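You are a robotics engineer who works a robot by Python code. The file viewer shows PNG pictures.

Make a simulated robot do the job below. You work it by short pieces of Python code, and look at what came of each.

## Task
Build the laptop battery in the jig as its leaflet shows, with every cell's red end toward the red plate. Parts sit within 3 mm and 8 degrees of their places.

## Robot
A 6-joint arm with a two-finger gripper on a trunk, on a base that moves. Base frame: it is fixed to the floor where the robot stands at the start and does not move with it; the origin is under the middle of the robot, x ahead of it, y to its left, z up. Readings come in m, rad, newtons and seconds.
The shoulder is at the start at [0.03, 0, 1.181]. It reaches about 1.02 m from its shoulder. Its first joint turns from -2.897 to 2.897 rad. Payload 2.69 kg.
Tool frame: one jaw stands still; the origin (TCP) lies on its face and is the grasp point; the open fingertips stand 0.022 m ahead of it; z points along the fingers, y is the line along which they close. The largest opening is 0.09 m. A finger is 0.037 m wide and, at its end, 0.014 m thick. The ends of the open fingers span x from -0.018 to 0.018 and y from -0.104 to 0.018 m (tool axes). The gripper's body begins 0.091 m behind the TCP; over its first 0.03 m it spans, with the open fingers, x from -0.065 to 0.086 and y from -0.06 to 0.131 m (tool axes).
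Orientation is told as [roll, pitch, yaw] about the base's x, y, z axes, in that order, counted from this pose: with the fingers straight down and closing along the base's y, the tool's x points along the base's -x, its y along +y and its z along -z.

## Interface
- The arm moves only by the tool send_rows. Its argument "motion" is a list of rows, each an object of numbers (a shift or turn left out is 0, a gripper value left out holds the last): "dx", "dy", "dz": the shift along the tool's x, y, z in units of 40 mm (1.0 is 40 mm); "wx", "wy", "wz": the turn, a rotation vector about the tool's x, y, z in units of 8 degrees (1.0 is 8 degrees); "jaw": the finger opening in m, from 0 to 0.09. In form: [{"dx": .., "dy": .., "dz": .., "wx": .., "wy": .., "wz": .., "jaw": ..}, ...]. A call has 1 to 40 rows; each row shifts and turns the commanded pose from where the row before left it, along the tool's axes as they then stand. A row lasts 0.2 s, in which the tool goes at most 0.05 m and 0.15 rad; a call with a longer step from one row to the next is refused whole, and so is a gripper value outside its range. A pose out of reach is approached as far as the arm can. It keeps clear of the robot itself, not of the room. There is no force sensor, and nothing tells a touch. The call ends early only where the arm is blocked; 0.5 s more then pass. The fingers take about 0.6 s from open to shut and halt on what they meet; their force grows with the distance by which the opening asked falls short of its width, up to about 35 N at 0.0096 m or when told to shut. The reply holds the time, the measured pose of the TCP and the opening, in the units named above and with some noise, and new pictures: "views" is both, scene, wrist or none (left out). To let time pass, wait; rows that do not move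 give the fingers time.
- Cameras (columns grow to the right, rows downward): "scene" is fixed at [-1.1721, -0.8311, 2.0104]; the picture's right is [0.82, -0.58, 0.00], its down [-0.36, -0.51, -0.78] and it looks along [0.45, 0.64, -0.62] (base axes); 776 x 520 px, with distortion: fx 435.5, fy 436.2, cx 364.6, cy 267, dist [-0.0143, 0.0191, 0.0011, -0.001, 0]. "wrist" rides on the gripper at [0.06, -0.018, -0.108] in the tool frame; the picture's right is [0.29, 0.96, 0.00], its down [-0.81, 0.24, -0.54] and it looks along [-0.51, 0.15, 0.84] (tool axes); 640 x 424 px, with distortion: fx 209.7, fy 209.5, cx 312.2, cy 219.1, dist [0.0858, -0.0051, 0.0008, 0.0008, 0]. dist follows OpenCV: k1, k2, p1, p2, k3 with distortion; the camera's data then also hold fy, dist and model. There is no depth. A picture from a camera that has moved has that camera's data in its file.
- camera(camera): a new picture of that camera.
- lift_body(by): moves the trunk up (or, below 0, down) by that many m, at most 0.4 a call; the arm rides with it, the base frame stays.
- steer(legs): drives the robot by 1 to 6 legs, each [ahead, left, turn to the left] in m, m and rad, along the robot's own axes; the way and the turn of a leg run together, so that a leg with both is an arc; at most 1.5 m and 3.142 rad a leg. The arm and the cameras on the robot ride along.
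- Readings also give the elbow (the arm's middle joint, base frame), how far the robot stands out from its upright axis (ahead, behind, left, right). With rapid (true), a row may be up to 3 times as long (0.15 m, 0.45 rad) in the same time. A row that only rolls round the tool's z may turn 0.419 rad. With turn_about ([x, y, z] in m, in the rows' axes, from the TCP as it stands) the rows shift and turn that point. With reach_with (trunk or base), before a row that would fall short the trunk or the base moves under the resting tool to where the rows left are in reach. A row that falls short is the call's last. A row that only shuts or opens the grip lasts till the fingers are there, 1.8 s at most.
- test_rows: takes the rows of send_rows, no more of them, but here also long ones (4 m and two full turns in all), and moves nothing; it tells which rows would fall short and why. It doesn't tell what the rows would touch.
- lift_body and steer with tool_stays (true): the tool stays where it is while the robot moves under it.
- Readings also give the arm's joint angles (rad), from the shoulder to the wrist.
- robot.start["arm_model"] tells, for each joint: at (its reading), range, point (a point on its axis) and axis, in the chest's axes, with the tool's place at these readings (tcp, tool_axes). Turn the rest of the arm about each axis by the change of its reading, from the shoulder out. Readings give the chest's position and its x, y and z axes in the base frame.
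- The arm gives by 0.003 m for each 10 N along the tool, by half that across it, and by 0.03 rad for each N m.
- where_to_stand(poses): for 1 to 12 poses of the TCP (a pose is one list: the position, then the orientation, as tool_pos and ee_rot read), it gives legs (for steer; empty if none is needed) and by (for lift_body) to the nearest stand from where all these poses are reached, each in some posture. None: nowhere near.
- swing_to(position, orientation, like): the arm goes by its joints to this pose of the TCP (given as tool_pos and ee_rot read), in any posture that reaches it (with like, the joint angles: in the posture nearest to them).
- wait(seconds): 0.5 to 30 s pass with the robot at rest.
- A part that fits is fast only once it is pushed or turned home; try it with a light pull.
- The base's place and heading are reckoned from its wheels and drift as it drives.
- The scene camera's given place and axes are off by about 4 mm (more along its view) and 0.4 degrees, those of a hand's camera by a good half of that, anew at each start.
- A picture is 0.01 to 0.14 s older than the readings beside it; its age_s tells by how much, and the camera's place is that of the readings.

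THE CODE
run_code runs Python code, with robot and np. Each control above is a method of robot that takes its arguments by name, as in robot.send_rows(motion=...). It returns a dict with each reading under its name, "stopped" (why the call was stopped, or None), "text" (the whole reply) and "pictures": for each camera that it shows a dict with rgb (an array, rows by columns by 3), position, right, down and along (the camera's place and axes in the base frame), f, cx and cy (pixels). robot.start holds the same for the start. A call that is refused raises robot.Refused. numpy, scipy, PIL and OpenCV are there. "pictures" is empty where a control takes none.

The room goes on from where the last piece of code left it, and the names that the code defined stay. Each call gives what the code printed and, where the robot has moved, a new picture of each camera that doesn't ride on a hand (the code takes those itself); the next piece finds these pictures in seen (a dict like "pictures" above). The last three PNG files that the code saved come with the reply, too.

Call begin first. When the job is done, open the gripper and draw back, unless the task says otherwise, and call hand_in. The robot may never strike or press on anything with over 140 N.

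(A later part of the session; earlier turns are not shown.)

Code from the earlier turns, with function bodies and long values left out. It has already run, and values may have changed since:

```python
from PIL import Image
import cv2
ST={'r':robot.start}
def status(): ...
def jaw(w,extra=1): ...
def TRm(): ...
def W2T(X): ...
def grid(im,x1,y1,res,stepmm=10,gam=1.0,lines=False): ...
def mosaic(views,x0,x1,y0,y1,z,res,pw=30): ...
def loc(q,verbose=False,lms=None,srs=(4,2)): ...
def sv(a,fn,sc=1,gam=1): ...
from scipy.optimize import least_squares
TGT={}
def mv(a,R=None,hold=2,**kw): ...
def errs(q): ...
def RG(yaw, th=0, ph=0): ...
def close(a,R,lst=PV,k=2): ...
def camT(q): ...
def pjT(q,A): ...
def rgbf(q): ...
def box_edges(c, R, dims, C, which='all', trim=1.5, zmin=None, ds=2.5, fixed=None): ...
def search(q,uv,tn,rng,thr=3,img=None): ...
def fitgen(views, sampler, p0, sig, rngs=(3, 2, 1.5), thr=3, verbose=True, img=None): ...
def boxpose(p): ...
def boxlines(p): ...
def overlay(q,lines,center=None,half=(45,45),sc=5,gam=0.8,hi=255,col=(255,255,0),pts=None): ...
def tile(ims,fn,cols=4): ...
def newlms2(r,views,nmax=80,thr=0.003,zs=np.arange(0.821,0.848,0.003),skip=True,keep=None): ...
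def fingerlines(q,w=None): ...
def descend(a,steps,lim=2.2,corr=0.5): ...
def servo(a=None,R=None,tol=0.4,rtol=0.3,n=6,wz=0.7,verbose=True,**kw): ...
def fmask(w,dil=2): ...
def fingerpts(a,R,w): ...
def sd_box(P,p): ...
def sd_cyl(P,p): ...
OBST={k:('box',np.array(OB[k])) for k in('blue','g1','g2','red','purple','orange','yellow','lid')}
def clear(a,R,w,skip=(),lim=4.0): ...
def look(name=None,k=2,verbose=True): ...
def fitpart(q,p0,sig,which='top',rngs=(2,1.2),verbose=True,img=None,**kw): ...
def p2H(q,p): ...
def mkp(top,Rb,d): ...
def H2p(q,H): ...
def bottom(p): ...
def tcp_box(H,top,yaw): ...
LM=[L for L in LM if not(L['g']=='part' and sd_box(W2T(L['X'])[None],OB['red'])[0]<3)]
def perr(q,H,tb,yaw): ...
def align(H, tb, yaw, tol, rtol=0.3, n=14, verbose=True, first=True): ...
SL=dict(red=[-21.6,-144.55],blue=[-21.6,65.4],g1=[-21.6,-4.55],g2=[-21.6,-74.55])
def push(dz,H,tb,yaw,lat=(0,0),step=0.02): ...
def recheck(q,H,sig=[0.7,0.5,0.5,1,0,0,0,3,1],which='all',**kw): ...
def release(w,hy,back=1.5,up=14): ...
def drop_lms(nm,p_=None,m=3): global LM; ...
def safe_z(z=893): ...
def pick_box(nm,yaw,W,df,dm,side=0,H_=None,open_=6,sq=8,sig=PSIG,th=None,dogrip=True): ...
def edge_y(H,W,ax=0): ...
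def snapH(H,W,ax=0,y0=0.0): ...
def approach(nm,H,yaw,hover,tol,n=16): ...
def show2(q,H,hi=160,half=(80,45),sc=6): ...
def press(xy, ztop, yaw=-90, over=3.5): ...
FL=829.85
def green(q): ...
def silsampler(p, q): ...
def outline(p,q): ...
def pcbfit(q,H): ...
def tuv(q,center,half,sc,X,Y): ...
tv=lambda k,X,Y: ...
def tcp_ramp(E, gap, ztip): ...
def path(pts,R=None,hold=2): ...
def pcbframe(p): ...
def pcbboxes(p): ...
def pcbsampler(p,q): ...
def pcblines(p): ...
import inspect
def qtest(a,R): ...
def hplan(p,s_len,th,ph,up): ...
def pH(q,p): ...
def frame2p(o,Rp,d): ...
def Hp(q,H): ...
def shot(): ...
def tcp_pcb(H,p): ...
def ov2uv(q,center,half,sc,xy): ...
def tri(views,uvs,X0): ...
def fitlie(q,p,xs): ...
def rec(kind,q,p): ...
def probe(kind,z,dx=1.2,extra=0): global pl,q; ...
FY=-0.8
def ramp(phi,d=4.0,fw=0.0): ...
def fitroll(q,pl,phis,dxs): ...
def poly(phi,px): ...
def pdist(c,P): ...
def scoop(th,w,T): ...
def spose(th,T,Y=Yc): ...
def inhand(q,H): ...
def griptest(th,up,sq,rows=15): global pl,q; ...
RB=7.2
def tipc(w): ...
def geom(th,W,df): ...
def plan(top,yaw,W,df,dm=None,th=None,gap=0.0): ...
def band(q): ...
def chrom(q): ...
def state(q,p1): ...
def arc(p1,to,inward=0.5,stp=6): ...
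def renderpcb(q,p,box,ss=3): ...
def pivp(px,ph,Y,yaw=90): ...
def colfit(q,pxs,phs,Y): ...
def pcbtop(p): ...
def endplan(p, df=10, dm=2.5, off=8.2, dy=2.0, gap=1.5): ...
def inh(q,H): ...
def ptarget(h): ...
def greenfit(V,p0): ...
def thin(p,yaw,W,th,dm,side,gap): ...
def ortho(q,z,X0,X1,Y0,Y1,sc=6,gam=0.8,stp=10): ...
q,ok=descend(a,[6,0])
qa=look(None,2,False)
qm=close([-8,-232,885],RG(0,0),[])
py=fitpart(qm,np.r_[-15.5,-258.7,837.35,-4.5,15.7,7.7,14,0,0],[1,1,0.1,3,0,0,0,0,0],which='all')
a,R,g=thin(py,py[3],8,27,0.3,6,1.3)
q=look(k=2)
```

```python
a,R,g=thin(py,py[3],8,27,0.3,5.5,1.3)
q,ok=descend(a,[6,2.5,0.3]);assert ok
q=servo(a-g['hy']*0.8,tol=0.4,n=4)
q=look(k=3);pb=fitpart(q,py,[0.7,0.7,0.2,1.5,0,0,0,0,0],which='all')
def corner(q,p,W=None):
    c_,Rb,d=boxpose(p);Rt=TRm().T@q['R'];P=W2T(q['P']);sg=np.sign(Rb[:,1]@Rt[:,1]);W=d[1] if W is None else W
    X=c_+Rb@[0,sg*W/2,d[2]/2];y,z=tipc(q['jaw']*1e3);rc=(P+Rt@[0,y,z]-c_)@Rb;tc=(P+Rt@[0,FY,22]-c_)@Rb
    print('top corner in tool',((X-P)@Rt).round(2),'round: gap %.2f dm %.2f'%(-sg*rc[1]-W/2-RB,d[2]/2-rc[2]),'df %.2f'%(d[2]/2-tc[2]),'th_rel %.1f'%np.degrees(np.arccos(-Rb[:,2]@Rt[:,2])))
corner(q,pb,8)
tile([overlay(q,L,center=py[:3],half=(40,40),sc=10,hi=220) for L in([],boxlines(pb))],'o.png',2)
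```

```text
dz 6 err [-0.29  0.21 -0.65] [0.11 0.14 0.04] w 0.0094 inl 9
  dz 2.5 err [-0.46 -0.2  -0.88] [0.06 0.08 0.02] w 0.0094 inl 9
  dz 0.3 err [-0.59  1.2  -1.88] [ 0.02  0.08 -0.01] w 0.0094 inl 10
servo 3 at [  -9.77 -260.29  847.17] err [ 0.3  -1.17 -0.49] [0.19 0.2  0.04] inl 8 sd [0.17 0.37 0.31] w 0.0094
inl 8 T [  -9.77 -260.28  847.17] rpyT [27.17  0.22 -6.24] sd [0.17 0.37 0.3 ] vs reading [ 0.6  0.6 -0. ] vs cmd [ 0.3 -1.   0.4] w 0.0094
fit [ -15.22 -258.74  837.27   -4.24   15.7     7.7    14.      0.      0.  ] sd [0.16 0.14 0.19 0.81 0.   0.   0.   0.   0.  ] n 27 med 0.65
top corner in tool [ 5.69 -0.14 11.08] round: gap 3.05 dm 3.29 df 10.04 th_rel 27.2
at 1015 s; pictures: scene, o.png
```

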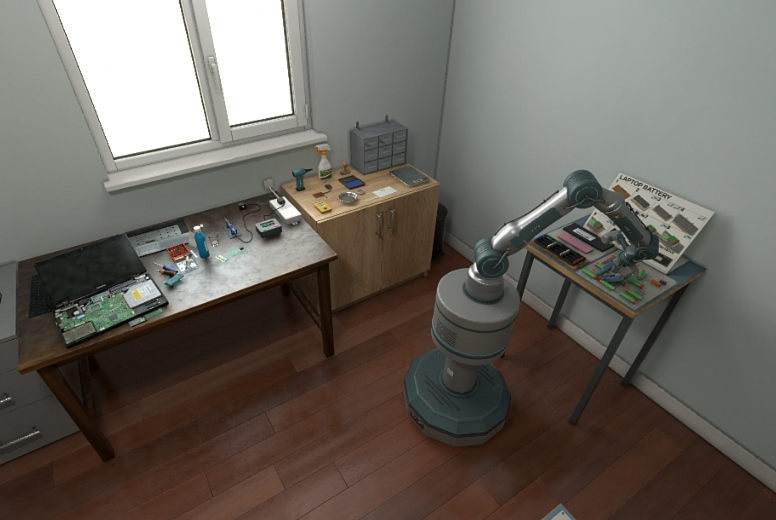

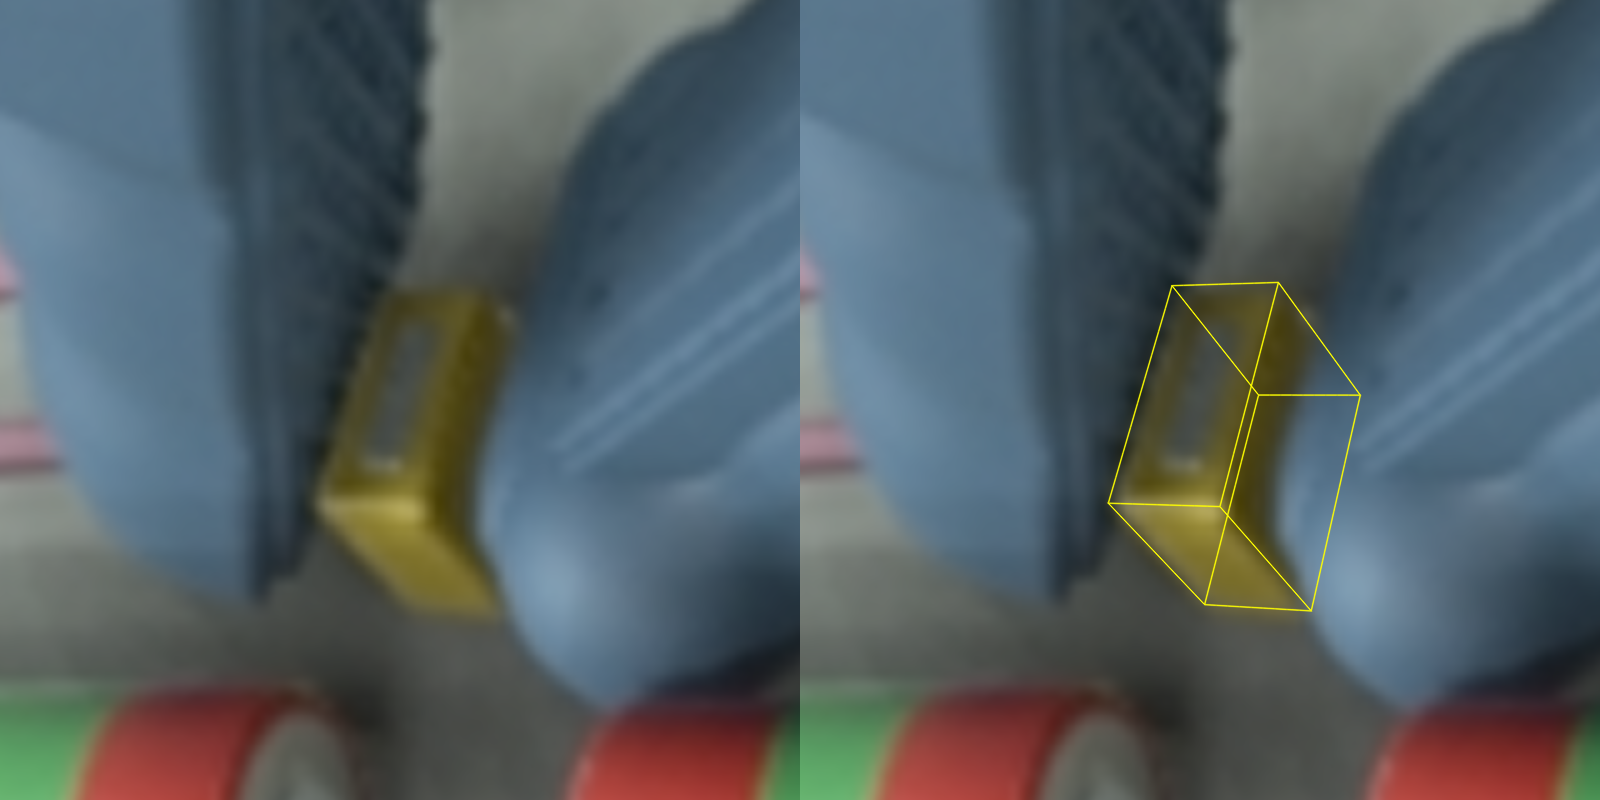

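```python
def occl_m(q,X,m=0.6):
    # is the sight line to X cut by the moving finger (round bar + shaft)?
    Rt=TRm().T@q['R'];P=W2T(q['P']);C=(camT(q)[0]-P)@Rt;Xt=(X-P)@Rt;y,z=tipc(q['jaw']*1e3)
    S=Xt[:,None]+np.linspace(0.0,0.35,60)[None,:,None]*(C-Xt)[:,None]
    d=np.sqrt(np.maximum(np.abs(S[...,0])-11.3,0)**2+(S[...,1]-y)**2+(S[...,2]-z)**2)
    return d.min(1)<RB+0.3+m
def held_sampler(p,q):
    c_,R,d=boxpose(p);C=camT(q)[0];E=box_edges(c_,R,d,C,which='all',trim=1.0,ds=0.9)
    Ul=np.array([e[0] for e in E]);ax=np.array([e[1] for e in E]);k=~occl_m(q,c_+(Ul*d/2)@R.T);Ul,ax=Ul[k],ax[k]
    def f(p):
        c_,R,d=boxpose(p);return c_+(Ul*d/2)@R.T,R.T[ax]
    return f
def nomask(q):
    v=dict(q);v['emask']=np.zeros_like(q['emask']);return v
def heldfit(q,p0,sig,rngs=(1.5,1.0),img=None,verbose=True):
    return fitgen([nomask(v) for v in (q if isinstance(q,list) else [q])],held_sampler,p0,sig,rngs=rngs,img=img,verbose=verbose,thr=2)
def ovp(q,p,half=(32,32),sc=12,hi=170):
    im=overlay(q,[],center=boxpose(p)[0],half=half,sc=sc,hi=hi).copy();uv0=pjT(q,boxpose(p)[0]);u0=int(round(uv0[0]))-half[0];v0=int(round(uv0[1]))-half[1]
    for w in (pjT(q,held_sampler(p,q)(p)[0])-[u0,v0]+0.5)*sc-0.5: cv2.circle(im,(int(2*half[0]*sc-1-w[0]),int(2*half[1]*sc-1-w[1])),2,(255,0,0),-1)
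    return im
p0=py.copy();p0[1]-=0.7
pb=heldfit(q,p0,[0.7,0.7,0.2,1.5,0,0,0,0,0]);corner(q,pb,8);qb=q
tile([overlay(q,[],center=boxpose(pb)[0],half=(32,32),sc=12,hi=170),ovp(q,pb)],'o.png',2)
```

```text
fit [ -15.37 -259.14  837.21   -6.59   15.7     7.7    14.      0.      0.  ] sd [0.12 0.13 0.19 0.51 0.   0.   0.   0.   0.  ] n 76 med 0.68
top corner in tool [ 5.63 -0.52 10.94] round: gap 2.42 dm 3.24 df 9.98 th_rel 27.2
at 1015 s; pictures: o.png
```

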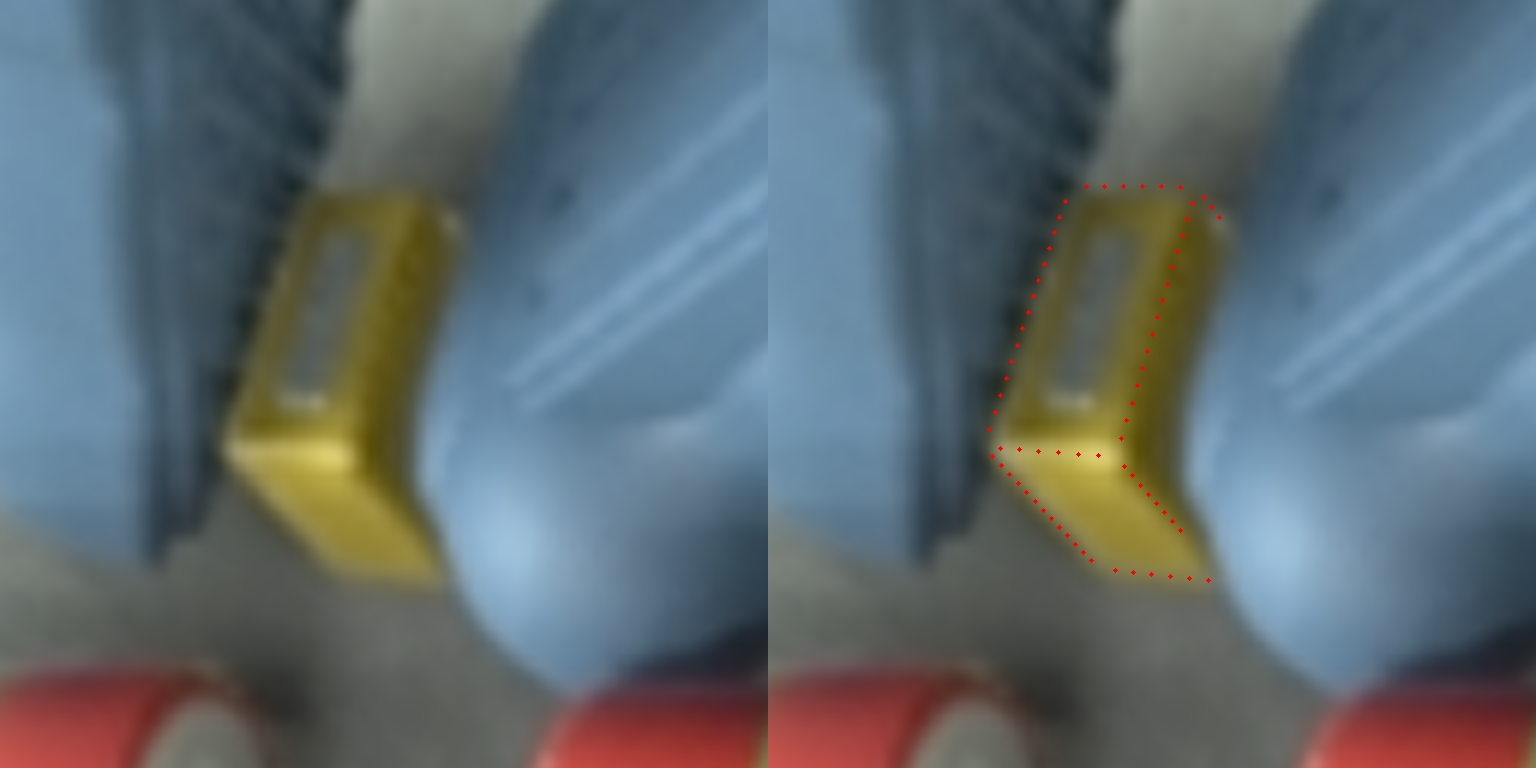

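```python
def held_sampler(p,q):
    c_,R,d=boxpose(p);C=camT(q)[0];E=box_edges(c_,R,d,C,which='all',trim=1.0,ds=0.9);cl=R.T@(C-c_)
    E=[e for e in E if not(e[1]==1 and e[0][2]==1 and e[0][0]*cl[0]>0)]
    Ul=np.array([e[0] for e in E]);ax=np.array([e[1] for e in E]);k=~occl_m(q,c_+(Ul*d/2)@R.T);Ul,ax=Ul[k],ax[k]
    def f(p):
        c_,R,d=boxpose(p);return c_+(Ul*d/2)@R.T,R.T[ax]
    return f
pb=heldfit(qb,pb,[0.7,0.7,0.2,1.5,0,0,0,0,0]);corner(qb,pb,8)
print('grip',jaw(0.0033,2));qa=look(k=3)
p0=pb.copy();p0[7]=-6;p0[1]+=0.4;p0[2]+=0.3
pa=heldfit(qa,p0,[0.5,0.7,0.4,1,0,0,0,4,0.7],rngs=(2,1.5,1));corner(qa,pa,8);HY=p2H(qa,pa)
mv(TGT['a']+[0,0,4],step=0.002);q=look(k=3)
pf=heldfit(q,H2p(q,HY),[0.5,0.7,0.4,1,0,0,0,4,0.7]);corner(q,pf,8)
tile([ovp(qb,pb,sc=9),ovp(qa,pa,sc=9),ovp(q,pf,sc=9)],'o.png',3)
```

```text
fit [ -15.4  -259.1   837.09   -6.34   15.7     7.7    14.      0.      0.  ] sd [0.12 0.13 0.19 0.5  0.   0.   0.   0.   0.  ] n 70 med 0.6
top corner in tool [ 5.68 -0.55 11.07] round: gap 2.48 dm 3.11 df 9.86 th_rel 27.2
grip 0.0052
inl 8 T [  -9.9  -259.82  847.51] rpyT [27.28  0.25 -6.29] sd [0.17 0.38 0.32] vs reading [ 0.5  0.6 -0.1] vs cmd [ 0.2 -0.5  0.7] w 0.0052
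fit [ -15.85 -257.52  837.2    -5.56   15.7     7.7    14.    -10.79   -0.08] sd [0.2  0.25 0.34 0.74 0.   0.   0.   1.66 0.59] n 41 med 0.39
top corner in tool [ 6.17 -0.14 12.41] round: gap 0.47 dm 1.80 df 8.01 th_rel 38.1
inl 11 T [  -9.32 -259.72  851.92] rpyT [27.13  0.22 -6.29] sd [0.17 0.35 0.28] vs reading [ 0.4 -0.3  0.4] vs cmd [ 0.8 -0.4  1.1] w 0.0052
fit [ -15.22 -257.18  841.42   -4.8    15.7     7.7    14.    -13.53   -0.09] sd [0.21 0.24 0.33 0.74 0.   0.   0.   1.67 0.6 ] n 41 med 0.34
top corner in tool [ 6.2  -0.09 12.82] round: gap 0.76 dm 2.24 df 7.50 th_rel 40.7
at 1017 s; pictures: scene, o.png
```

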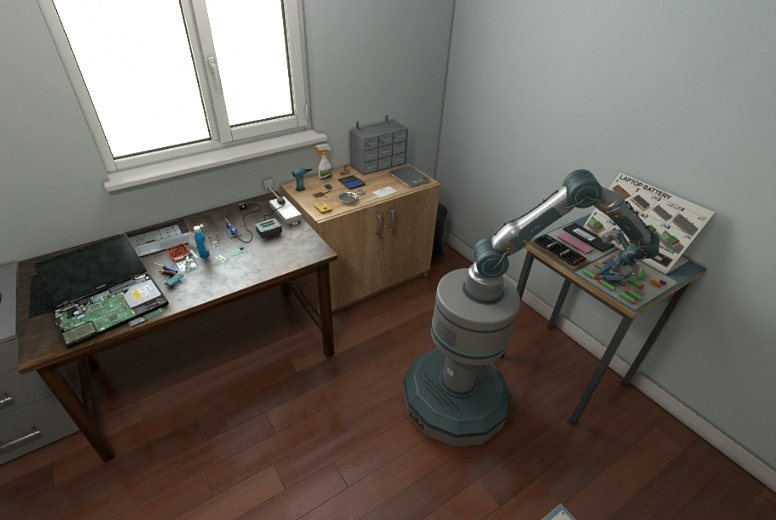

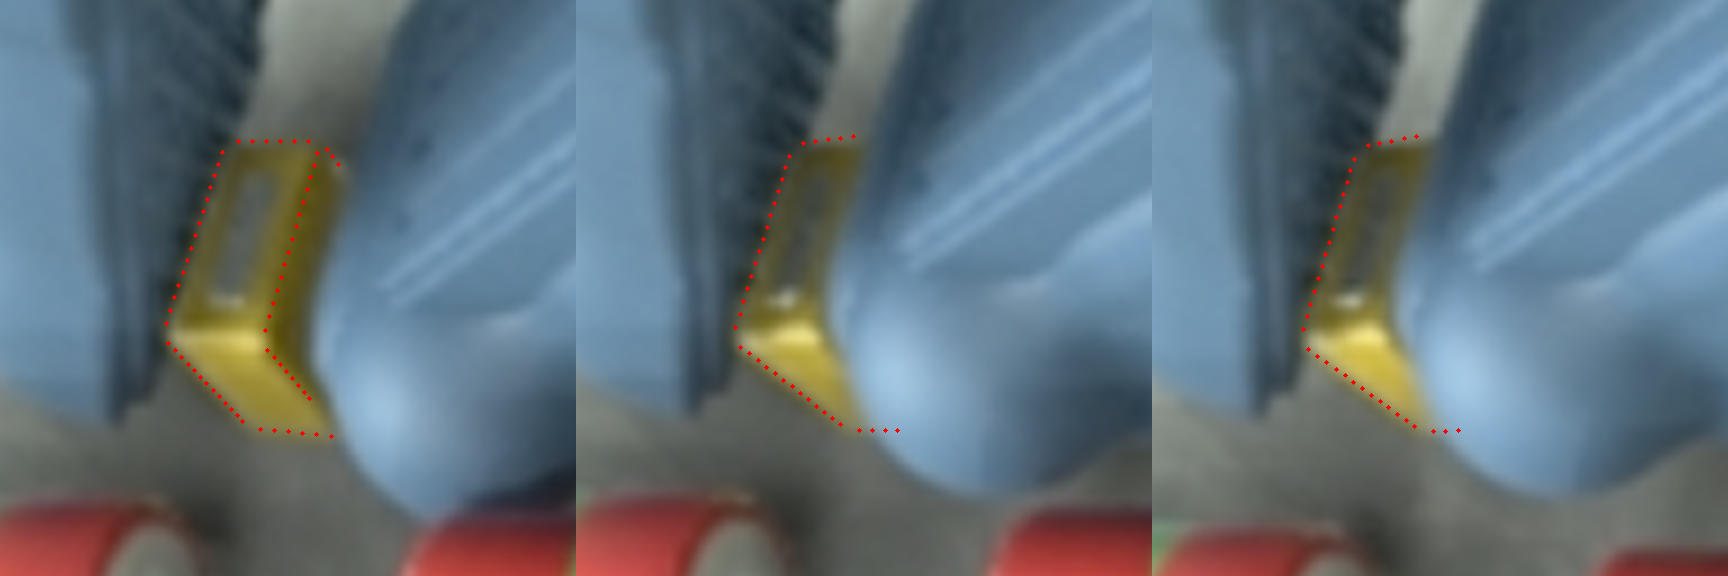

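```python
def heldfit2(V,p0,W,sig=[0.7,0.7,0.6,1,0,0,0,5,0.7],rngs=(1.5,1.0),thr=2,img=None):
    # edge fit with the two finger contacts as priors
    V=[nomask(v) for v in (V if isinstance(V,list) else [V])];q=V[0]
    Rt=TRm().T@q['R'];P=W2T(q['P']);y,z=tipc(q['jaw']*1e3);rc=P+Rt@[0,y,z]
    p0=np.array(p0,float);p=p0.copy();sig=np.array(sig,float);fr=sig>0
    for rng in rngs:
        f=held_sampler(p,q);A,Tn=f(p);uv=pjT(q,A);tn=pjT(q,A+Tn*0.1)-uv;tn/=np.linalg.norm(tn,axis=1,keepdims=True)
        m,nr,ok,gm=search(q,uv,tn,rng,thr,None if img is None else img(q));wt=np.minimum(gm[ok]/(4*thr),1)
        def res(x):
            pp=p0.copy();pp[fr]=x;r=((pjT(q,f(pp)[0][ok])-m[ok])*nr[ok]).sum(1)*wt/0.35;r=np.sign(r)*np.sqrt(2*np.log1p(r*r/2))
            c_,Rb,d=boxpose(pp);sg=np.sign(Rb[:,1]@Rt[:,1]);X=c_+Rb@[0,sg*W/2,d[2]/2+0.15]
            return np.r_[r,(x-p0[fr])/sig[fr],((X-P)@Rt[:,1]+0.55)/0.12,(-sg*((rc-c_)@Rb[:,1])-W/2-RB+0.25)/0.15,Rb[:,0]@Rt[:,1]/0.004,Rb[:,0]@Rt[:,2]/0.008]
        s_=least_squares(res,p[fr],max_nfev=20);p[fr]=s_.x
    print('fit',p.round(2),'n',ok.sum(),'med',np.median(np.abs(s_.fun)).round(2),'priors',s_.fun[-4:].round(1));corner(q,p,W);return p
pf=heldfit2(q,pf,8);HY=p2H(q,pf);OBST.pop('yellow')
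a,R=tcp_box(HY,[100,-70,832.5+14+0.4],-90);print(a,clear(a,R,9))
mv([TGT['a'][0],TGT['a'][1],893],step=0.012,hold=0);print(ST['r']['width'])
mv([a[0],a[1],893],R,step=0.025,astep=0.11);print(ST['r']['width'])
q=servo(a+[0,0,8],tol=0.6,n=4,step=0.01);q=look(k=3)
pf=heldfit2(q,H2p(q,HY),8);print((bottom(pf)-bottom(H2p(q,HY))).round(2))
tile([overlay(q,[],center=boxpose(pf)[0],half=(32,32),sc=12,hi=200),ovp(q,pf,hi=200)],'o.png',2)
```

```text
fit [ -15.68 -257.79  842.16   -6.16   15.7     7.7    14.    -14.03    0.18] n 35 med 0.58 priors [2.4 0.3 0.6 0.1]
top corner in tool [ 6.5  -0.36 11.89] round: gap -0.21 dm 2.83 df 7.91 th_rel 41.2
[ 96.4325 -76.4992 856.0852] [('moving', 'g2', 1.8), ('moving', 'back', 3.7), ('moving', 'riser', 1.0)]
0.0052
0.0052
servo 1 at [ 96.66 -76.16 864.23] err [0.22 0.34 0.15] [ 0.05  0.21 -0.14] inl 162 sd [0.09 0.07 0.12] w 0.0052
inl 162 T [ 96.65 -76.17 864.24] rpyT [ 40.94   0.12 -90.26] sd [0.09 0.07 0.12] vs reading [ 0.9  0.3 -0.6] vs cmd [-1.   1.3  0.7] w 0.0052
fit [100.18 -69.76 854.86 -90.21  15.7    7.7   14.    -1.03   0.04] n 36 med 0.28 priors [ 1.  -0.1  0.4 -0.1]
top corner in tool [ 6.41 -0.53 12.06] round: gap -0.27 dm 2.80 df 7.57 th_rel 42.0
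[-0.22 -0.09 -0.18]
at 1024 s; pictures: scene, o.png
```

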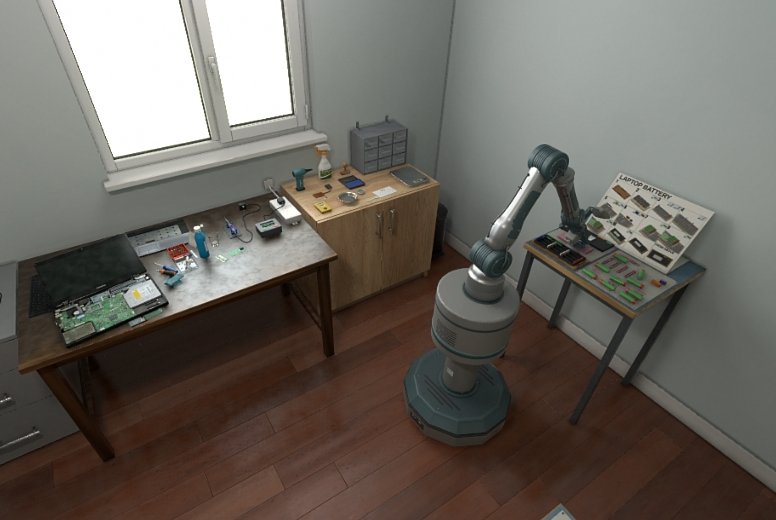

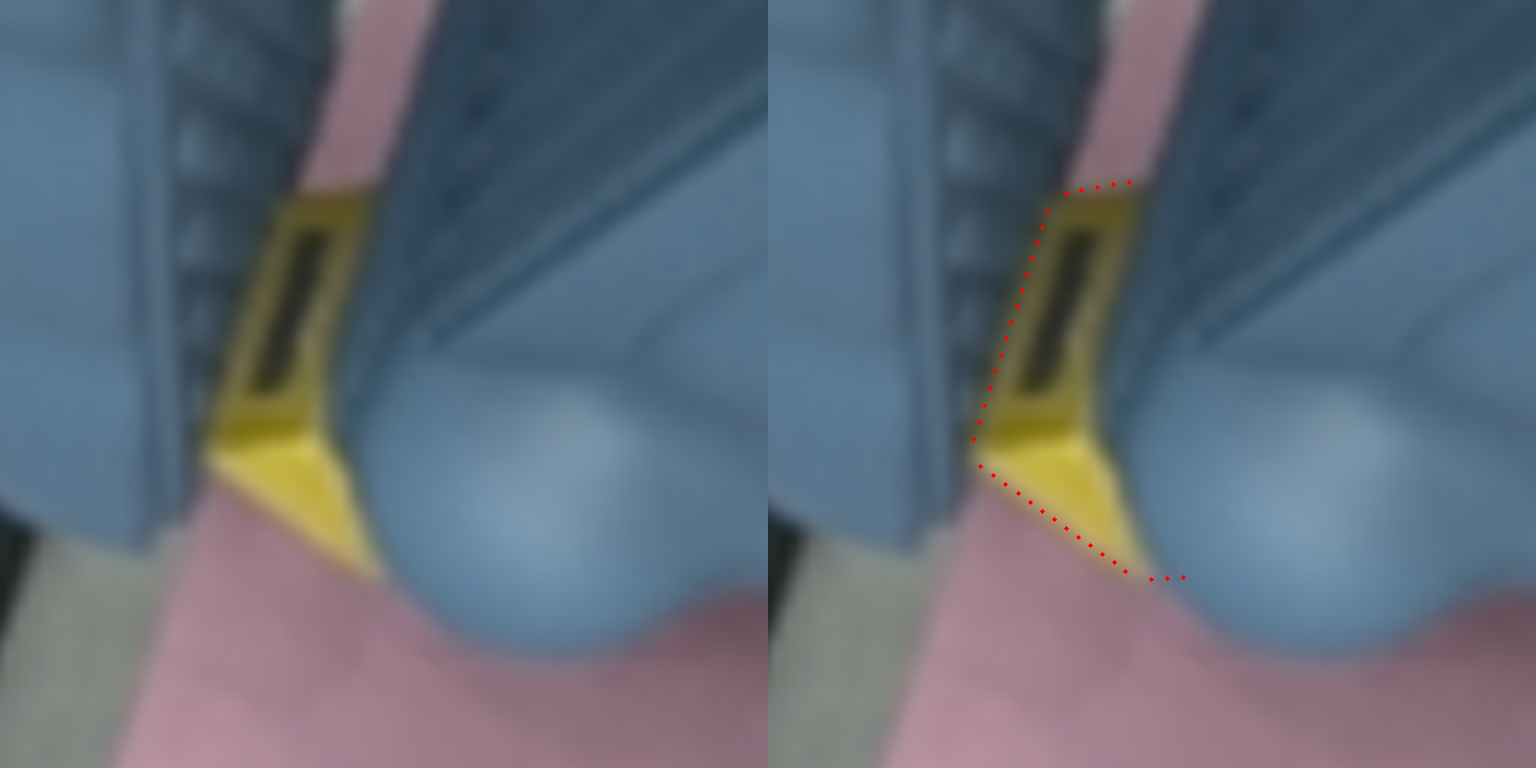

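```python
HY=p2H(q,pf)
q,ok=align(HY,[100,-70,832.9],-90,np.array([0.8,0.8,0.35]),n=5)
pe=H2p(q,HY);print('expected bottom',bottom(pe).round(2))
jaw(0.0075,2);q1=look(None,2,False)
a_=TGT['a'].copy();mv(a_+[0.8,0,1.5],step=0.002,hold=0);mv(a_+[0.8,0,18],step=0.005);jaw(0.04,1)
V=[];close([112,-76,866],RG(-90,20),V);close([100,-48,880],RG(0,0),V)
py=fitpart(V,np.r_[100,-70,846.7,-90,15.7,7.7,14,0,0],[1.5,1.5,0.5,3,0.3,0.3,0.3,0,0],which='all',rngs=(3,2,1.2))
tile([ovp(q1,py,sc=9,hi=220)]+[overlay(v,boxlines(py),center=boxpose(py)[0],half=(32,32),sc=9) for v in V],'o.png',3)
```

```text
0 [ 0.8  -0.97  0.61] [ 0.12  0.14 -0.23] 147
    1 [ 0.96 -0.5   0.47] [-0.11 -0.3   0.25] 144
    2 [1.01 0.18 0.4 ] [ 0.14 -0.08  0.04] 145
    3 [-0.52  0.3   0.45] [ 0.14 -0.07  0.03] 144
    4 [-0.16 -0.61  0.51] [0.14 0.01 0.03] 144
expected bottom [ 99.84 -70.61 833.41]
would fall short: row 1, 2, 3 (row 1: the arm can't take that pose from this posture; short by 0.004 m and 0.087 rad; another posture of the arm reaches the last pose; with reach_with the robot looks for a place from which the rows are in reach)
Traceback (most recent call last):
  File "code144", line 7, in <module>
    V=[];close([112,-76,866],RG(-90,20),V);close([100,-48,880],RG(0,0),V)
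         ~~~~~^^^^^^^^^^^^^^^^^^^^^^^^^^^^
  File "code42", line 4, in close
    mv(a,R);q=look(None,k,False);lst.append(q);print(len(lst)-1,q['nin'],q['sd'].round(2),W2T(q['P']).round(1),errs(q)[0].round(1));return q
    ~~^^^^^
  File "code37", line 6, in mv
    r=go(T2W(a)+OFF['p'],OFF['R']@R,hold=hold,**kw);TGT['a'],TGT['R']=a,R;return r
  File "code37", line 26, in go
    if 'every row is in reach' not in t: print(t);raise Short()
                                                  ^^^^^^^^^^^^^
Short
at 1032 s; pictures: scene
```

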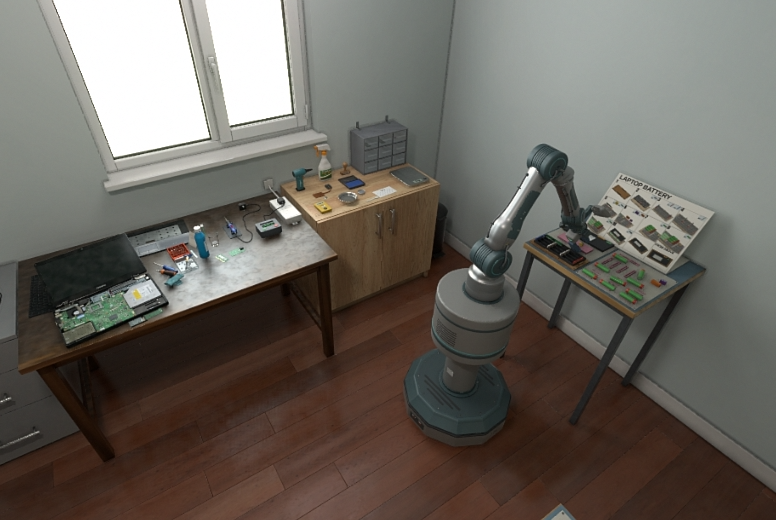

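```python
status();print(ST['r']['text'])
am=robot.start['arm_model'];print(am if not isinstance(am,dict) else {k:v for k,v in am.items()})
q=look(k=2);py=fitpart(q,np.r_[100,-70,846.7,-90,15.7,7.7,14,0,0],[1.5,1.5,0.1,3,0,0,0,0,0],which='all',rngs=(3,2,1.2))
tile([ovp(q1,py,sc=9,hi=220),overlay(q,boxlines(py),center=boxpose(py)[0],half=(32,32),sc=9)],'o.png',2)
```

```text
t 1032.5 pos [ 0.5909 -0.0826  0.873 ] rpy [ 41.83   0.34 -93.45] w 0.0399 q [ 0.18  0.31  0.    2.23  2.57  0.15 -1.09]
time: 1032.5
tool_pos: [0.5909, -0.0826, 0.873]
ee_rot: [0.73, 0.006, -1.631]
width: 0.0399
joint angles: [0.18, 0.314, 0.0, 2.229, 2.571, 0.154, -1.091]
elbow: [0.1876, -0.0283, 1.3399]
joints allow a turn about the tool's z of: [4.189, -1.92]
trunk travel left (down, up): [-0.034, 0.506]
robot x, y, heading: [0.0018, 0.0009, -0.0]
stands out: [0.65, 0.27, 0.27, 0.27]
chest position: [0.0008, -0.0007, 0.9646]
chest axes: [[1.0, 0.0, -0.0024], [0.0, 1.0, 0.0004], [0.0024, -0.0004, 1.0]]
{'at': [0.96796, 0.13701, 0.0, 2.18986, -0.00401, 0.81245, -0.96447], 'range': [[-2.86234, 2.86234], [-1.46608, 2.05949], [0.0, 0.0], [0.03491, 2.56563], [-2.86234, 2.86234], [-2.00713, 2.00713], [-3.00197, 3.00197]], 'point': [[0.0286, 0.0014, -0.1724], [0.0284, 0.0017, 0.0007], [0.0377, -0.0119, 0.1213], [0.0815, -0.0757, 0.3973], [0.1464, -0.1699, 0.3441], [0.2516, -0.3227, 0.1697], [0.2516, -0.323, 0.0997]], 'axis': [[0.0013, -0.0014, -1.0], [0.8237, 0.567, 0.0003], [0.0, 0.0, 0.0], [0.8237, 0.567, 0.0003], [0.4134, -0.6002, -0.6847], [0.8222, 0.5693, -0.0026], [0.0002, -0.0048, -1.0]], 'slides': [False, False, False, False, False, False, False], 'tcp': [0.2517, -0.3239, -0.0683], 'tool_axes': [[-1.0, 0.0007, -0.0002], [0.0007, 1.0, -0.0048], [0.0002, -0.0048, -1.0]]}
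inl 167 T [ 96.6  -76.32 872.52] rpyT [ 41.79   0.26 -89.99] sd [0.1  0.08 0.13] vs reading [ 0.8  0.4 -0.5] vs cmd [-0.7  0.5 -0.2] w 0.0399
fit [100.96 -70.87 846.66 -87.73  15.7    7.7   14.     0.     0.  ] sd [0.11 0.08 0.1  0.57 0.   0.   0.   0.   0.  ] n 67 med 0.62
at 1032 s; pictures: o.png
```

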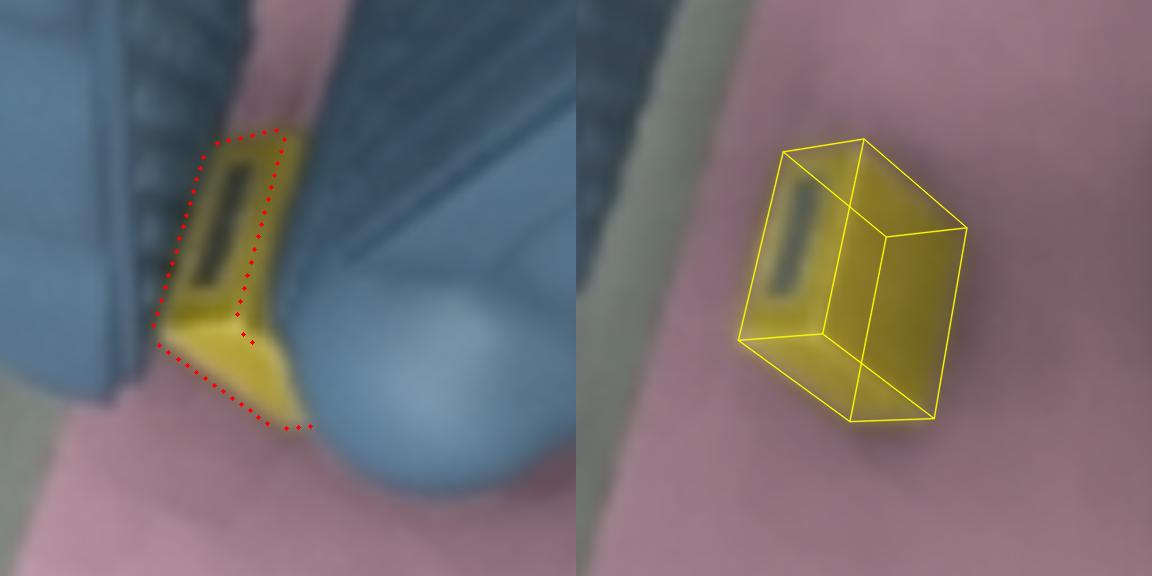

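```python
mv([97,-76,895],step=0.02,hold=0)
for yw,th in((-80,42),(-65,40),(-45,30),(-20,10),(0,0)):
    mv([97,-62,893],RG(yw,th),astep=0.08,hold=0);status()
V=[q];jaw(0.05,1);close([104,-48,880],RG(0,0),V);close([80,-60,872],RG(90,15),V);status()
py=fitpart(V,py,[1.5,1.5,0.5,3,0.3,0.3,0.3,0,0],which='all',rngs=(2,1.2))
tile([overlay(v,boxlines(py),center=boxpose(py)[0],half=(32,32),sc=9) for v in V],'o.png',3)
```

```text
t 1034.5 pos [ 0.5925 -0.0688  0.8928] rpy [ 42.    -0.11 -83.77] w 0.0399 q [ 0.21  0.28  0.    2.2   1.82  0.22 -0.49]
t 1035.8 pos [ 0.5936 -0.0692  0.892 ] rpy [ 39.59   0.06 -68.64] w 0.0399 q [ 0.29  0.32  0.    2.12  1.3   0.42 -0.25]
t 1037.2 pos [ 0.5934 -0.0687  0.8921] rpy [ 29.79  -0.11 -48.64] w 0.0399 q [ 0.3   0.39  0.    1.92  0.74  0.68 -0.01]
t 1039.1 pos [ 0.5923 -0.0683  0.8911] rpy [  9.85   0.11 -23.84] w 0.0399 q [0.19 0.48 0.   1.69 0.21 0.94 0.1 ]
t 1040.7 pos [ 0.5929 -0.0693  0.893 ] rpy [ 0.    0.29 -3.55] w 0.0399 q [ 0.12  0.5   0.    1.64  0.    1.   -0.06]
1 150 [0.04 0.04 0.04] [103.5 -48.5 880.5] [-0.5 -0.5  0.5]
2 24 [0.11 0.08 0.09] [ 78.6 -62.4 870.9] [-1.4 -2.4 -1.1]
t 1045.3 pos [ 0.5748 -0.0669  0.8714] rpy [15.3  -0.17 86.57] w 0.0501 q [ 0.12  0.63  0.    1.5  -0.01  1.27 -1.62]
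fit [100.3  -70.3  847.11 -89.51  15.33   7.65  13.63   0.     0.  ] sd [0.04 0.04 0.08 0.33 0.08 0.06 0.13 0.   0.  ] n 183 med 0.62
at 1045 s; pictures: scene, o.png
```

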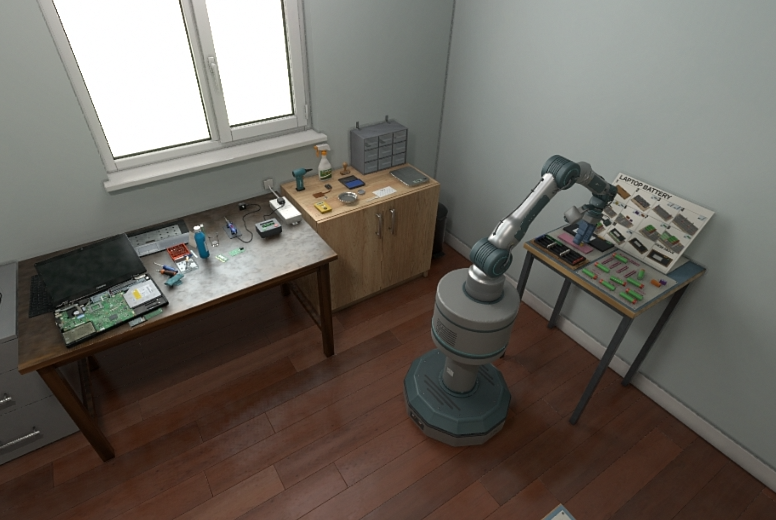

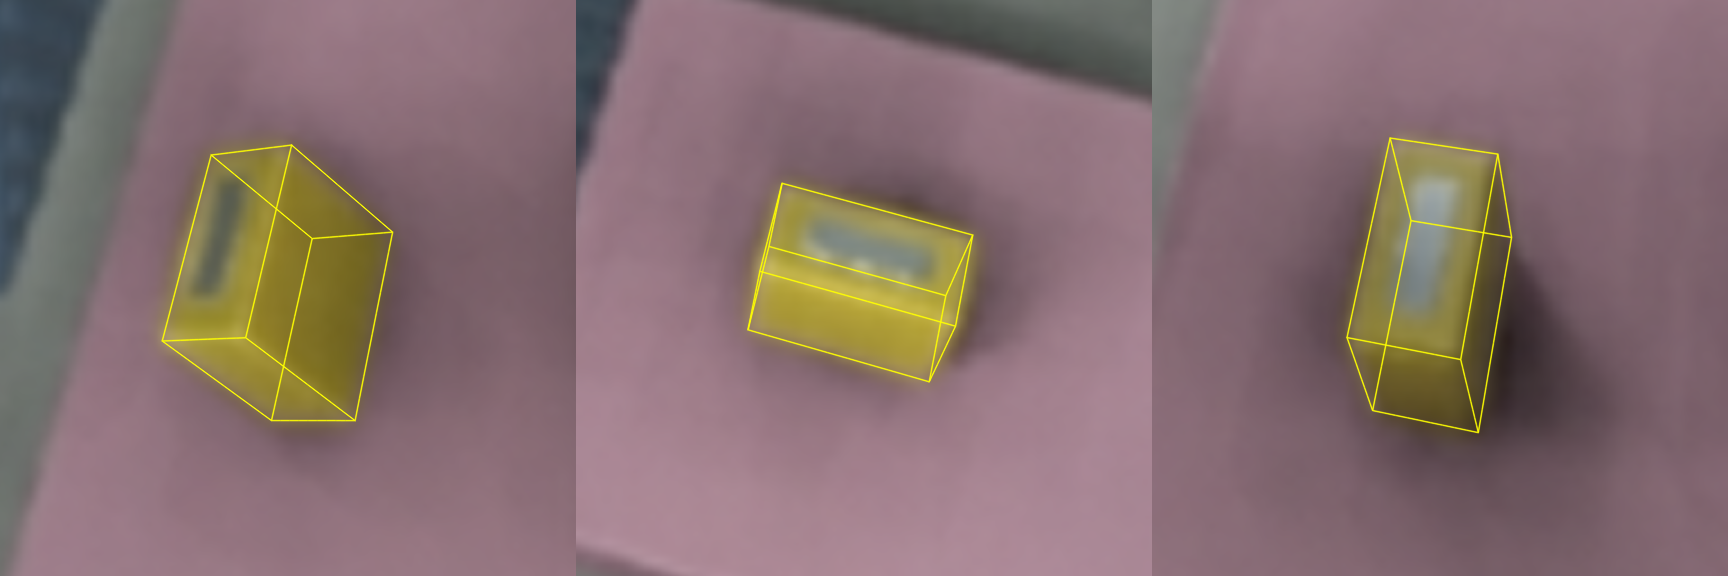

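```python
import types
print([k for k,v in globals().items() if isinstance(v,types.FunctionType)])
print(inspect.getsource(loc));print({k:(type(v).__name__) for k,v in LM[0].items()},len(LM))
from collections import Counter;print(Counter(L['g'] for L in LM))
pt=np.r_[SL['yellow'],FL+14+4.3,90,16,8,14,0,0]
aI,RI,gI=thin(pt,90,8,34,1.3,9.5,0);print(aI,gI,clear(aI,RI,gI['w'],lim=5))
mv([80,-60,893],hold=0);mv([aI[0],aI[1],893],RI,hold=0);jaw(0.03,1);status()
VR=[];close(aI+[0,0,22],RI,VR,3)
sv(VR[0]['rgb'][::-1,::-1],'w.png',2.5,0.7)
```

```text
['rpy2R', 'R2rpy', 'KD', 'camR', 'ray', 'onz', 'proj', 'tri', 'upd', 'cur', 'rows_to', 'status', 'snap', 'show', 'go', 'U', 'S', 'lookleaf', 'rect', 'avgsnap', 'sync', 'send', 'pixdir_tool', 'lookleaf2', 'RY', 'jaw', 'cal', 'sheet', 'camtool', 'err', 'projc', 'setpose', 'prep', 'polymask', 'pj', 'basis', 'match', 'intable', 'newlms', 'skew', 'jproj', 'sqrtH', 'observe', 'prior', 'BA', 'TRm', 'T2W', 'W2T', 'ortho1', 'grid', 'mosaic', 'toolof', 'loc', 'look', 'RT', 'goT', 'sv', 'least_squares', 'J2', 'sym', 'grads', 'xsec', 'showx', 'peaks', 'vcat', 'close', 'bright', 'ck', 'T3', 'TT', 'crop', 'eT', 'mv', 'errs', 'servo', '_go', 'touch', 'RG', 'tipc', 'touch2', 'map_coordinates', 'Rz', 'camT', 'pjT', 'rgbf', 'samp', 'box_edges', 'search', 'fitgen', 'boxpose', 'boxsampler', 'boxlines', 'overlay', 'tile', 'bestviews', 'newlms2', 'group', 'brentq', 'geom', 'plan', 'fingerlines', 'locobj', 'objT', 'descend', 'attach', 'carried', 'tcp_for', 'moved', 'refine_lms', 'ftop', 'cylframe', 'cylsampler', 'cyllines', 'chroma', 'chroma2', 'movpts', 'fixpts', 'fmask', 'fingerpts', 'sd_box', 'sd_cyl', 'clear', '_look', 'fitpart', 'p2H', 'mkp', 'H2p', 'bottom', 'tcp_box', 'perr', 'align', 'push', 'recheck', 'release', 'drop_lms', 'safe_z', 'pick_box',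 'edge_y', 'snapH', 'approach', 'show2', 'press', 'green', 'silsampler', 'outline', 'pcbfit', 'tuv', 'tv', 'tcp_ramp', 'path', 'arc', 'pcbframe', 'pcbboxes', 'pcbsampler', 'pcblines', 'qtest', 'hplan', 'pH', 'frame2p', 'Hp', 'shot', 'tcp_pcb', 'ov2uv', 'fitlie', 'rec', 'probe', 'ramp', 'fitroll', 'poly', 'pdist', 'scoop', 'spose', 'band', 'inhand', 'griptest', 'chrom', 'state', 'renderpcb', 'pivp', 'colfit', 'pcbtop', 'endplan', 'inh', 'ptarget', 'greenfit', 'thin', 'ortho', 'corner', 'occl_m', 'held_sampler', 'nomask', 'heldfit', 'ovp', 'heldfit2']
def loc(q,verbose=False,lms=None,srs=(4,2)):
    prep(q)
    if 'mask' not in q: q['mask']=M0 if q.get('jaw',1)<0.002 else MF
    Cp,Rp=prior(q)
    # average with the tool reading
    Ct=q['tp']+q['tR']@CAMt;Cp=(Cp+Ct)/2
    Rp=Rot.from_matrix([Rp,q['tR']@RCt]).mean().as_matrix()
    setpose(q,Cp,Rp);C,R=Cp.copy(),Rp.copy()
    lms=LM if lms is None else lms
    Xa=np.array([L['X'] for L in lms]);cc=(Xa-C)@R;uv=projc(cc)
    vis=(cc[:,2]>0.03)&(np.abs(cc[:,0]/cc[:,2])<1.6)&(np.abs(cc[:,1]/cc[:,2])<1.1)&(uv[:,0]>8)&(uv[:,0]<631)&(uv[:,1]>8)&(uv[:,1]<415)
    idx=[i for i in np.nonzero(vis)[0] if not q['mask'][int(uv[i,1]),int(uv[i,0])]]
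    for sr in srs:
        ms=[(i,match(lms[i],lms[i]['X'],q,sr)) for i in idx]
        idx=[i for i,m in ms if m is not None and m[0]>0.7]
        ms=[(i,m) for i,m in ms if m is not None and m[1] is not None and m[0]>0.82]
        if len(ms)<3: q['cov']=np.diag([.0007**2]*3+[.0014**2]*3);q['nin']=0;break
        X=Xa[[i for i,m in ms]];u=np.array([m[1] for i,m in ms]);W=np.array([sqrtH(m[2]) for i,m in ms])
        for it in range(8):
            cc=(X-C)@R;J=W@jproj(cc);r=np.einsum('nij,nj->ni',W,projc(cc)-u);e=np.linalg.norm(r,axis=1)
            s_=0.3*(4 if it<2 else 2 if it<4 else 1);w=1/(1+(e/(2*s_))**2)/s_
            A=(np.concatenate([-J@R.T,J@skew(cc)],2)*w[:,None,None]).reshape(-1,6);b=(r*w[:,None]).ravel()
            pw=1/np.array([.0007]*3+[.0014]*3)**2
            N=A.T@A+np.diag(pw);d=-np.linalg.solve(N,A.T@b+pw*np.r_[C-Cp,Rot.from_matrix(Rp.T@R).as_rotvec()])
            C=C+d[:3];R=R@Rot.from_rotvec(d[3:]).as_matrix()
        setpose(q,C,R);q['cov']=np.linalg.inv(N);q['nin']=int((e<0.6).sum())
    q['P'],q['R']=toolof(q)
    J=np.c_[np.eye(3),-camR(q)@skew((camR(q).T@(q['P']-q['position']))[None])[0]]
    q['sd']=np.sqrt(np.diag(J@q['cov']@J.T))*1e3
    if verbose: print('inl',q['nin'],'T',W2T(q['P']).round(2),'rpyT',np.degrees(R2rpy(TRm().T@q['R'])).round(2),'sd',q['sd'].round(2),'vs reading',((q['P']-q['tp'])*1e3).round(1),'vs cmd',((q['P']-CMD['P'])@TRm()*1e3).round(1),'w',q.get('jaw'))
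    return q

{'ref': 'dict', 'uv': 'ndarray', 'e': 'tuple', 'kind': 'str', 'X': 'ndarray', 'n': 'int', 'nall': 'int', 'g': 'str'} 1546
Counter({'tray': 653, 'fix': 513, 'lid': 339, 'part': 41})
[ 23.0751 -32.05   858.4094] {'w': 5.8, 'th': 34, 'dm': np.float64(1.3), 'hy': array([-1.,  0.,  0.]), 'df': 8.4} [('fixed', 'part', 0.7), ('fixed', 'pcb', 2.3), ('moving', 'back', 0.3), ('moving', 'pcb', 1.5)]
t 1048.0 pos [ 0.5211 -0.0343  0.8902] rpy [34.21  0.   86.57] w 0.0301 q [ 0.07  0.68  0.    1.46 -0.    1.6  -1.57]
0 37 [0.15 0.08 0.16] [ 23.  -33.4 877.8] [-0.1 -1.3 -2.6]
at 1049 s; pictures: scene, w.png
```

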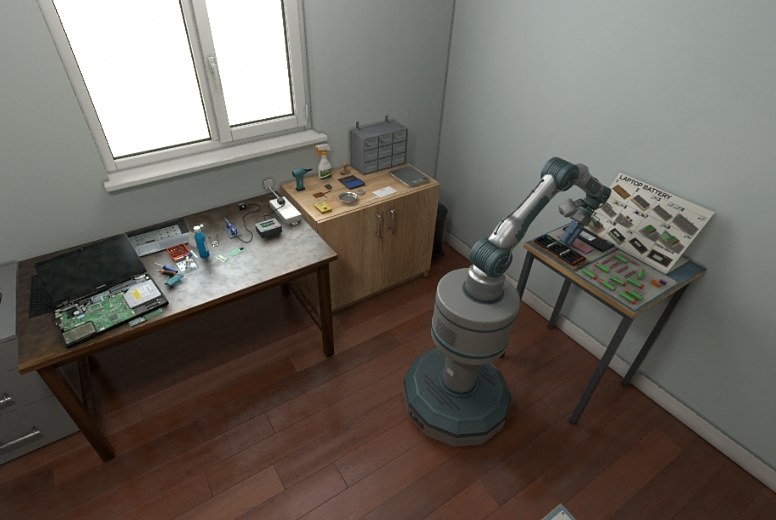

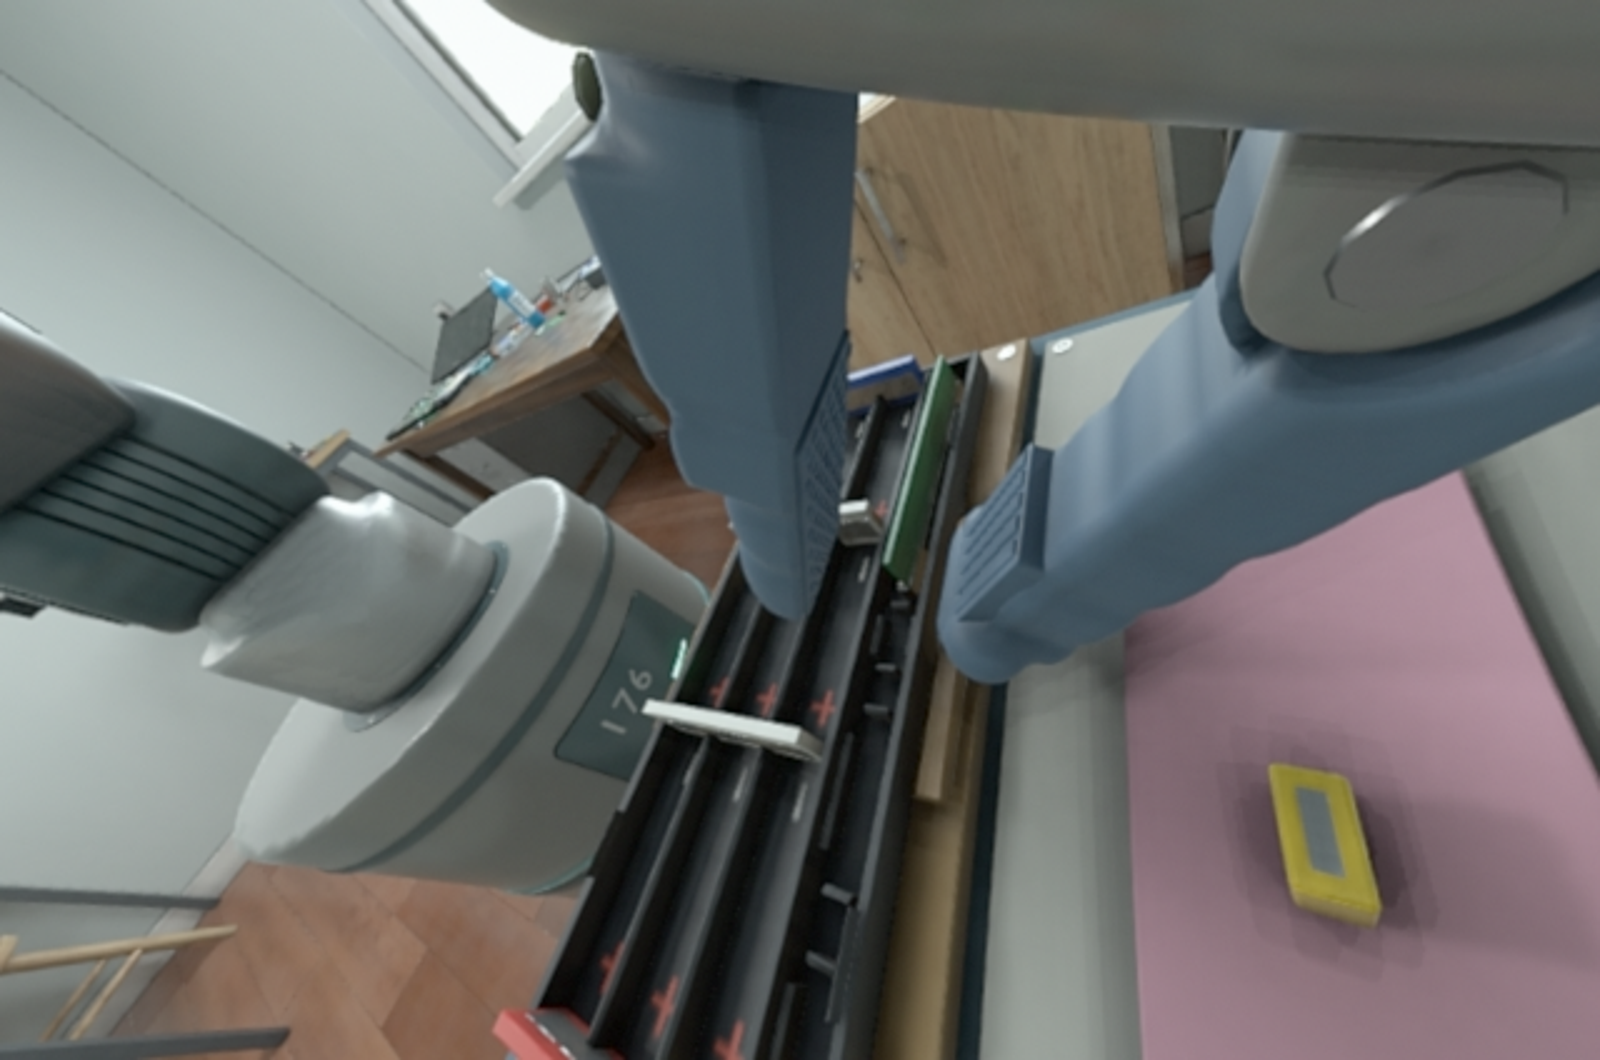

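```python
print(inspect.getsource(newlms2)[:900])
jaw(0.06,1)
for a_,R_ in(([23,-75,888],RG(90,34)),([23,-115,888],RG(90,34)),([15,-115,890],RG(90,20)),([10,-70,890],RG(90,20)),([15,-25,890],RG(90,20)),([5,-25,885],RG(90,5)),([5,-70,885],RG(90,5)),([5,-115,885],RG(90,5))):
    assert not clear(a_,R_,60),clear(a_,R_,60)
    close(a_,R_,VR,3)
```

```text
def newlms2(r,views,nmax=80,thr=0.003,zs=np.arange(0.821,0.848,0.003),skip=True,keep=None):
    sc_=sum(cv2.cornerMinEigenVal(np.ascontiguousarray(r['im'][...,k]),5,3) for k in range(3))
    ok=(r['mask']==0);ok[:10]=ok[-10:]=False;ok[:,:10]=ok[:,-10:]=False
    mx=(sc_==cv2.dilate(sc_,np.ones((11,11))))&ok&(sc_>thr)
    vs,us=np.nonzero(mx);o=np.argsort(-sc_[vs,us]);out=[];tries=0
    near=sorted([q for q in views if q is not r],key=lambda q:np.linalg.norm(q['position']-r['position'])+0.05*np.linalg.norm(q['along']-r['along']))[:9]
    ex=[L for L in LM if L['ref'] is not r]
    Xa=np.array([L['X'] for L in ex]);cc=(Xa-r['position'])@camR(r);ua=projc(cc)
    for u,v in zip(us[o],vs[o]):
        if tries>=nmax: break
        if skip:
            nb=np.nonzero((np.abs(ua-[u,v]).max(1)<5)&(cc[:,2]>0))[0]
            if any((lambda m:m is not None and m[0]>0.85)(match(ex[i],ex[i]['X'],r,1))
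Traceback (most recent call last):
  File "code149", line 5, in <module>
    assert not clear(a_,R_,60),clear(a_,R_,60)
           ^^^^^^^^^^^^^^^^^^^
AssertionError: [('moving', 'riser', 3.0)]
at 1054 s; pictures: scene
```

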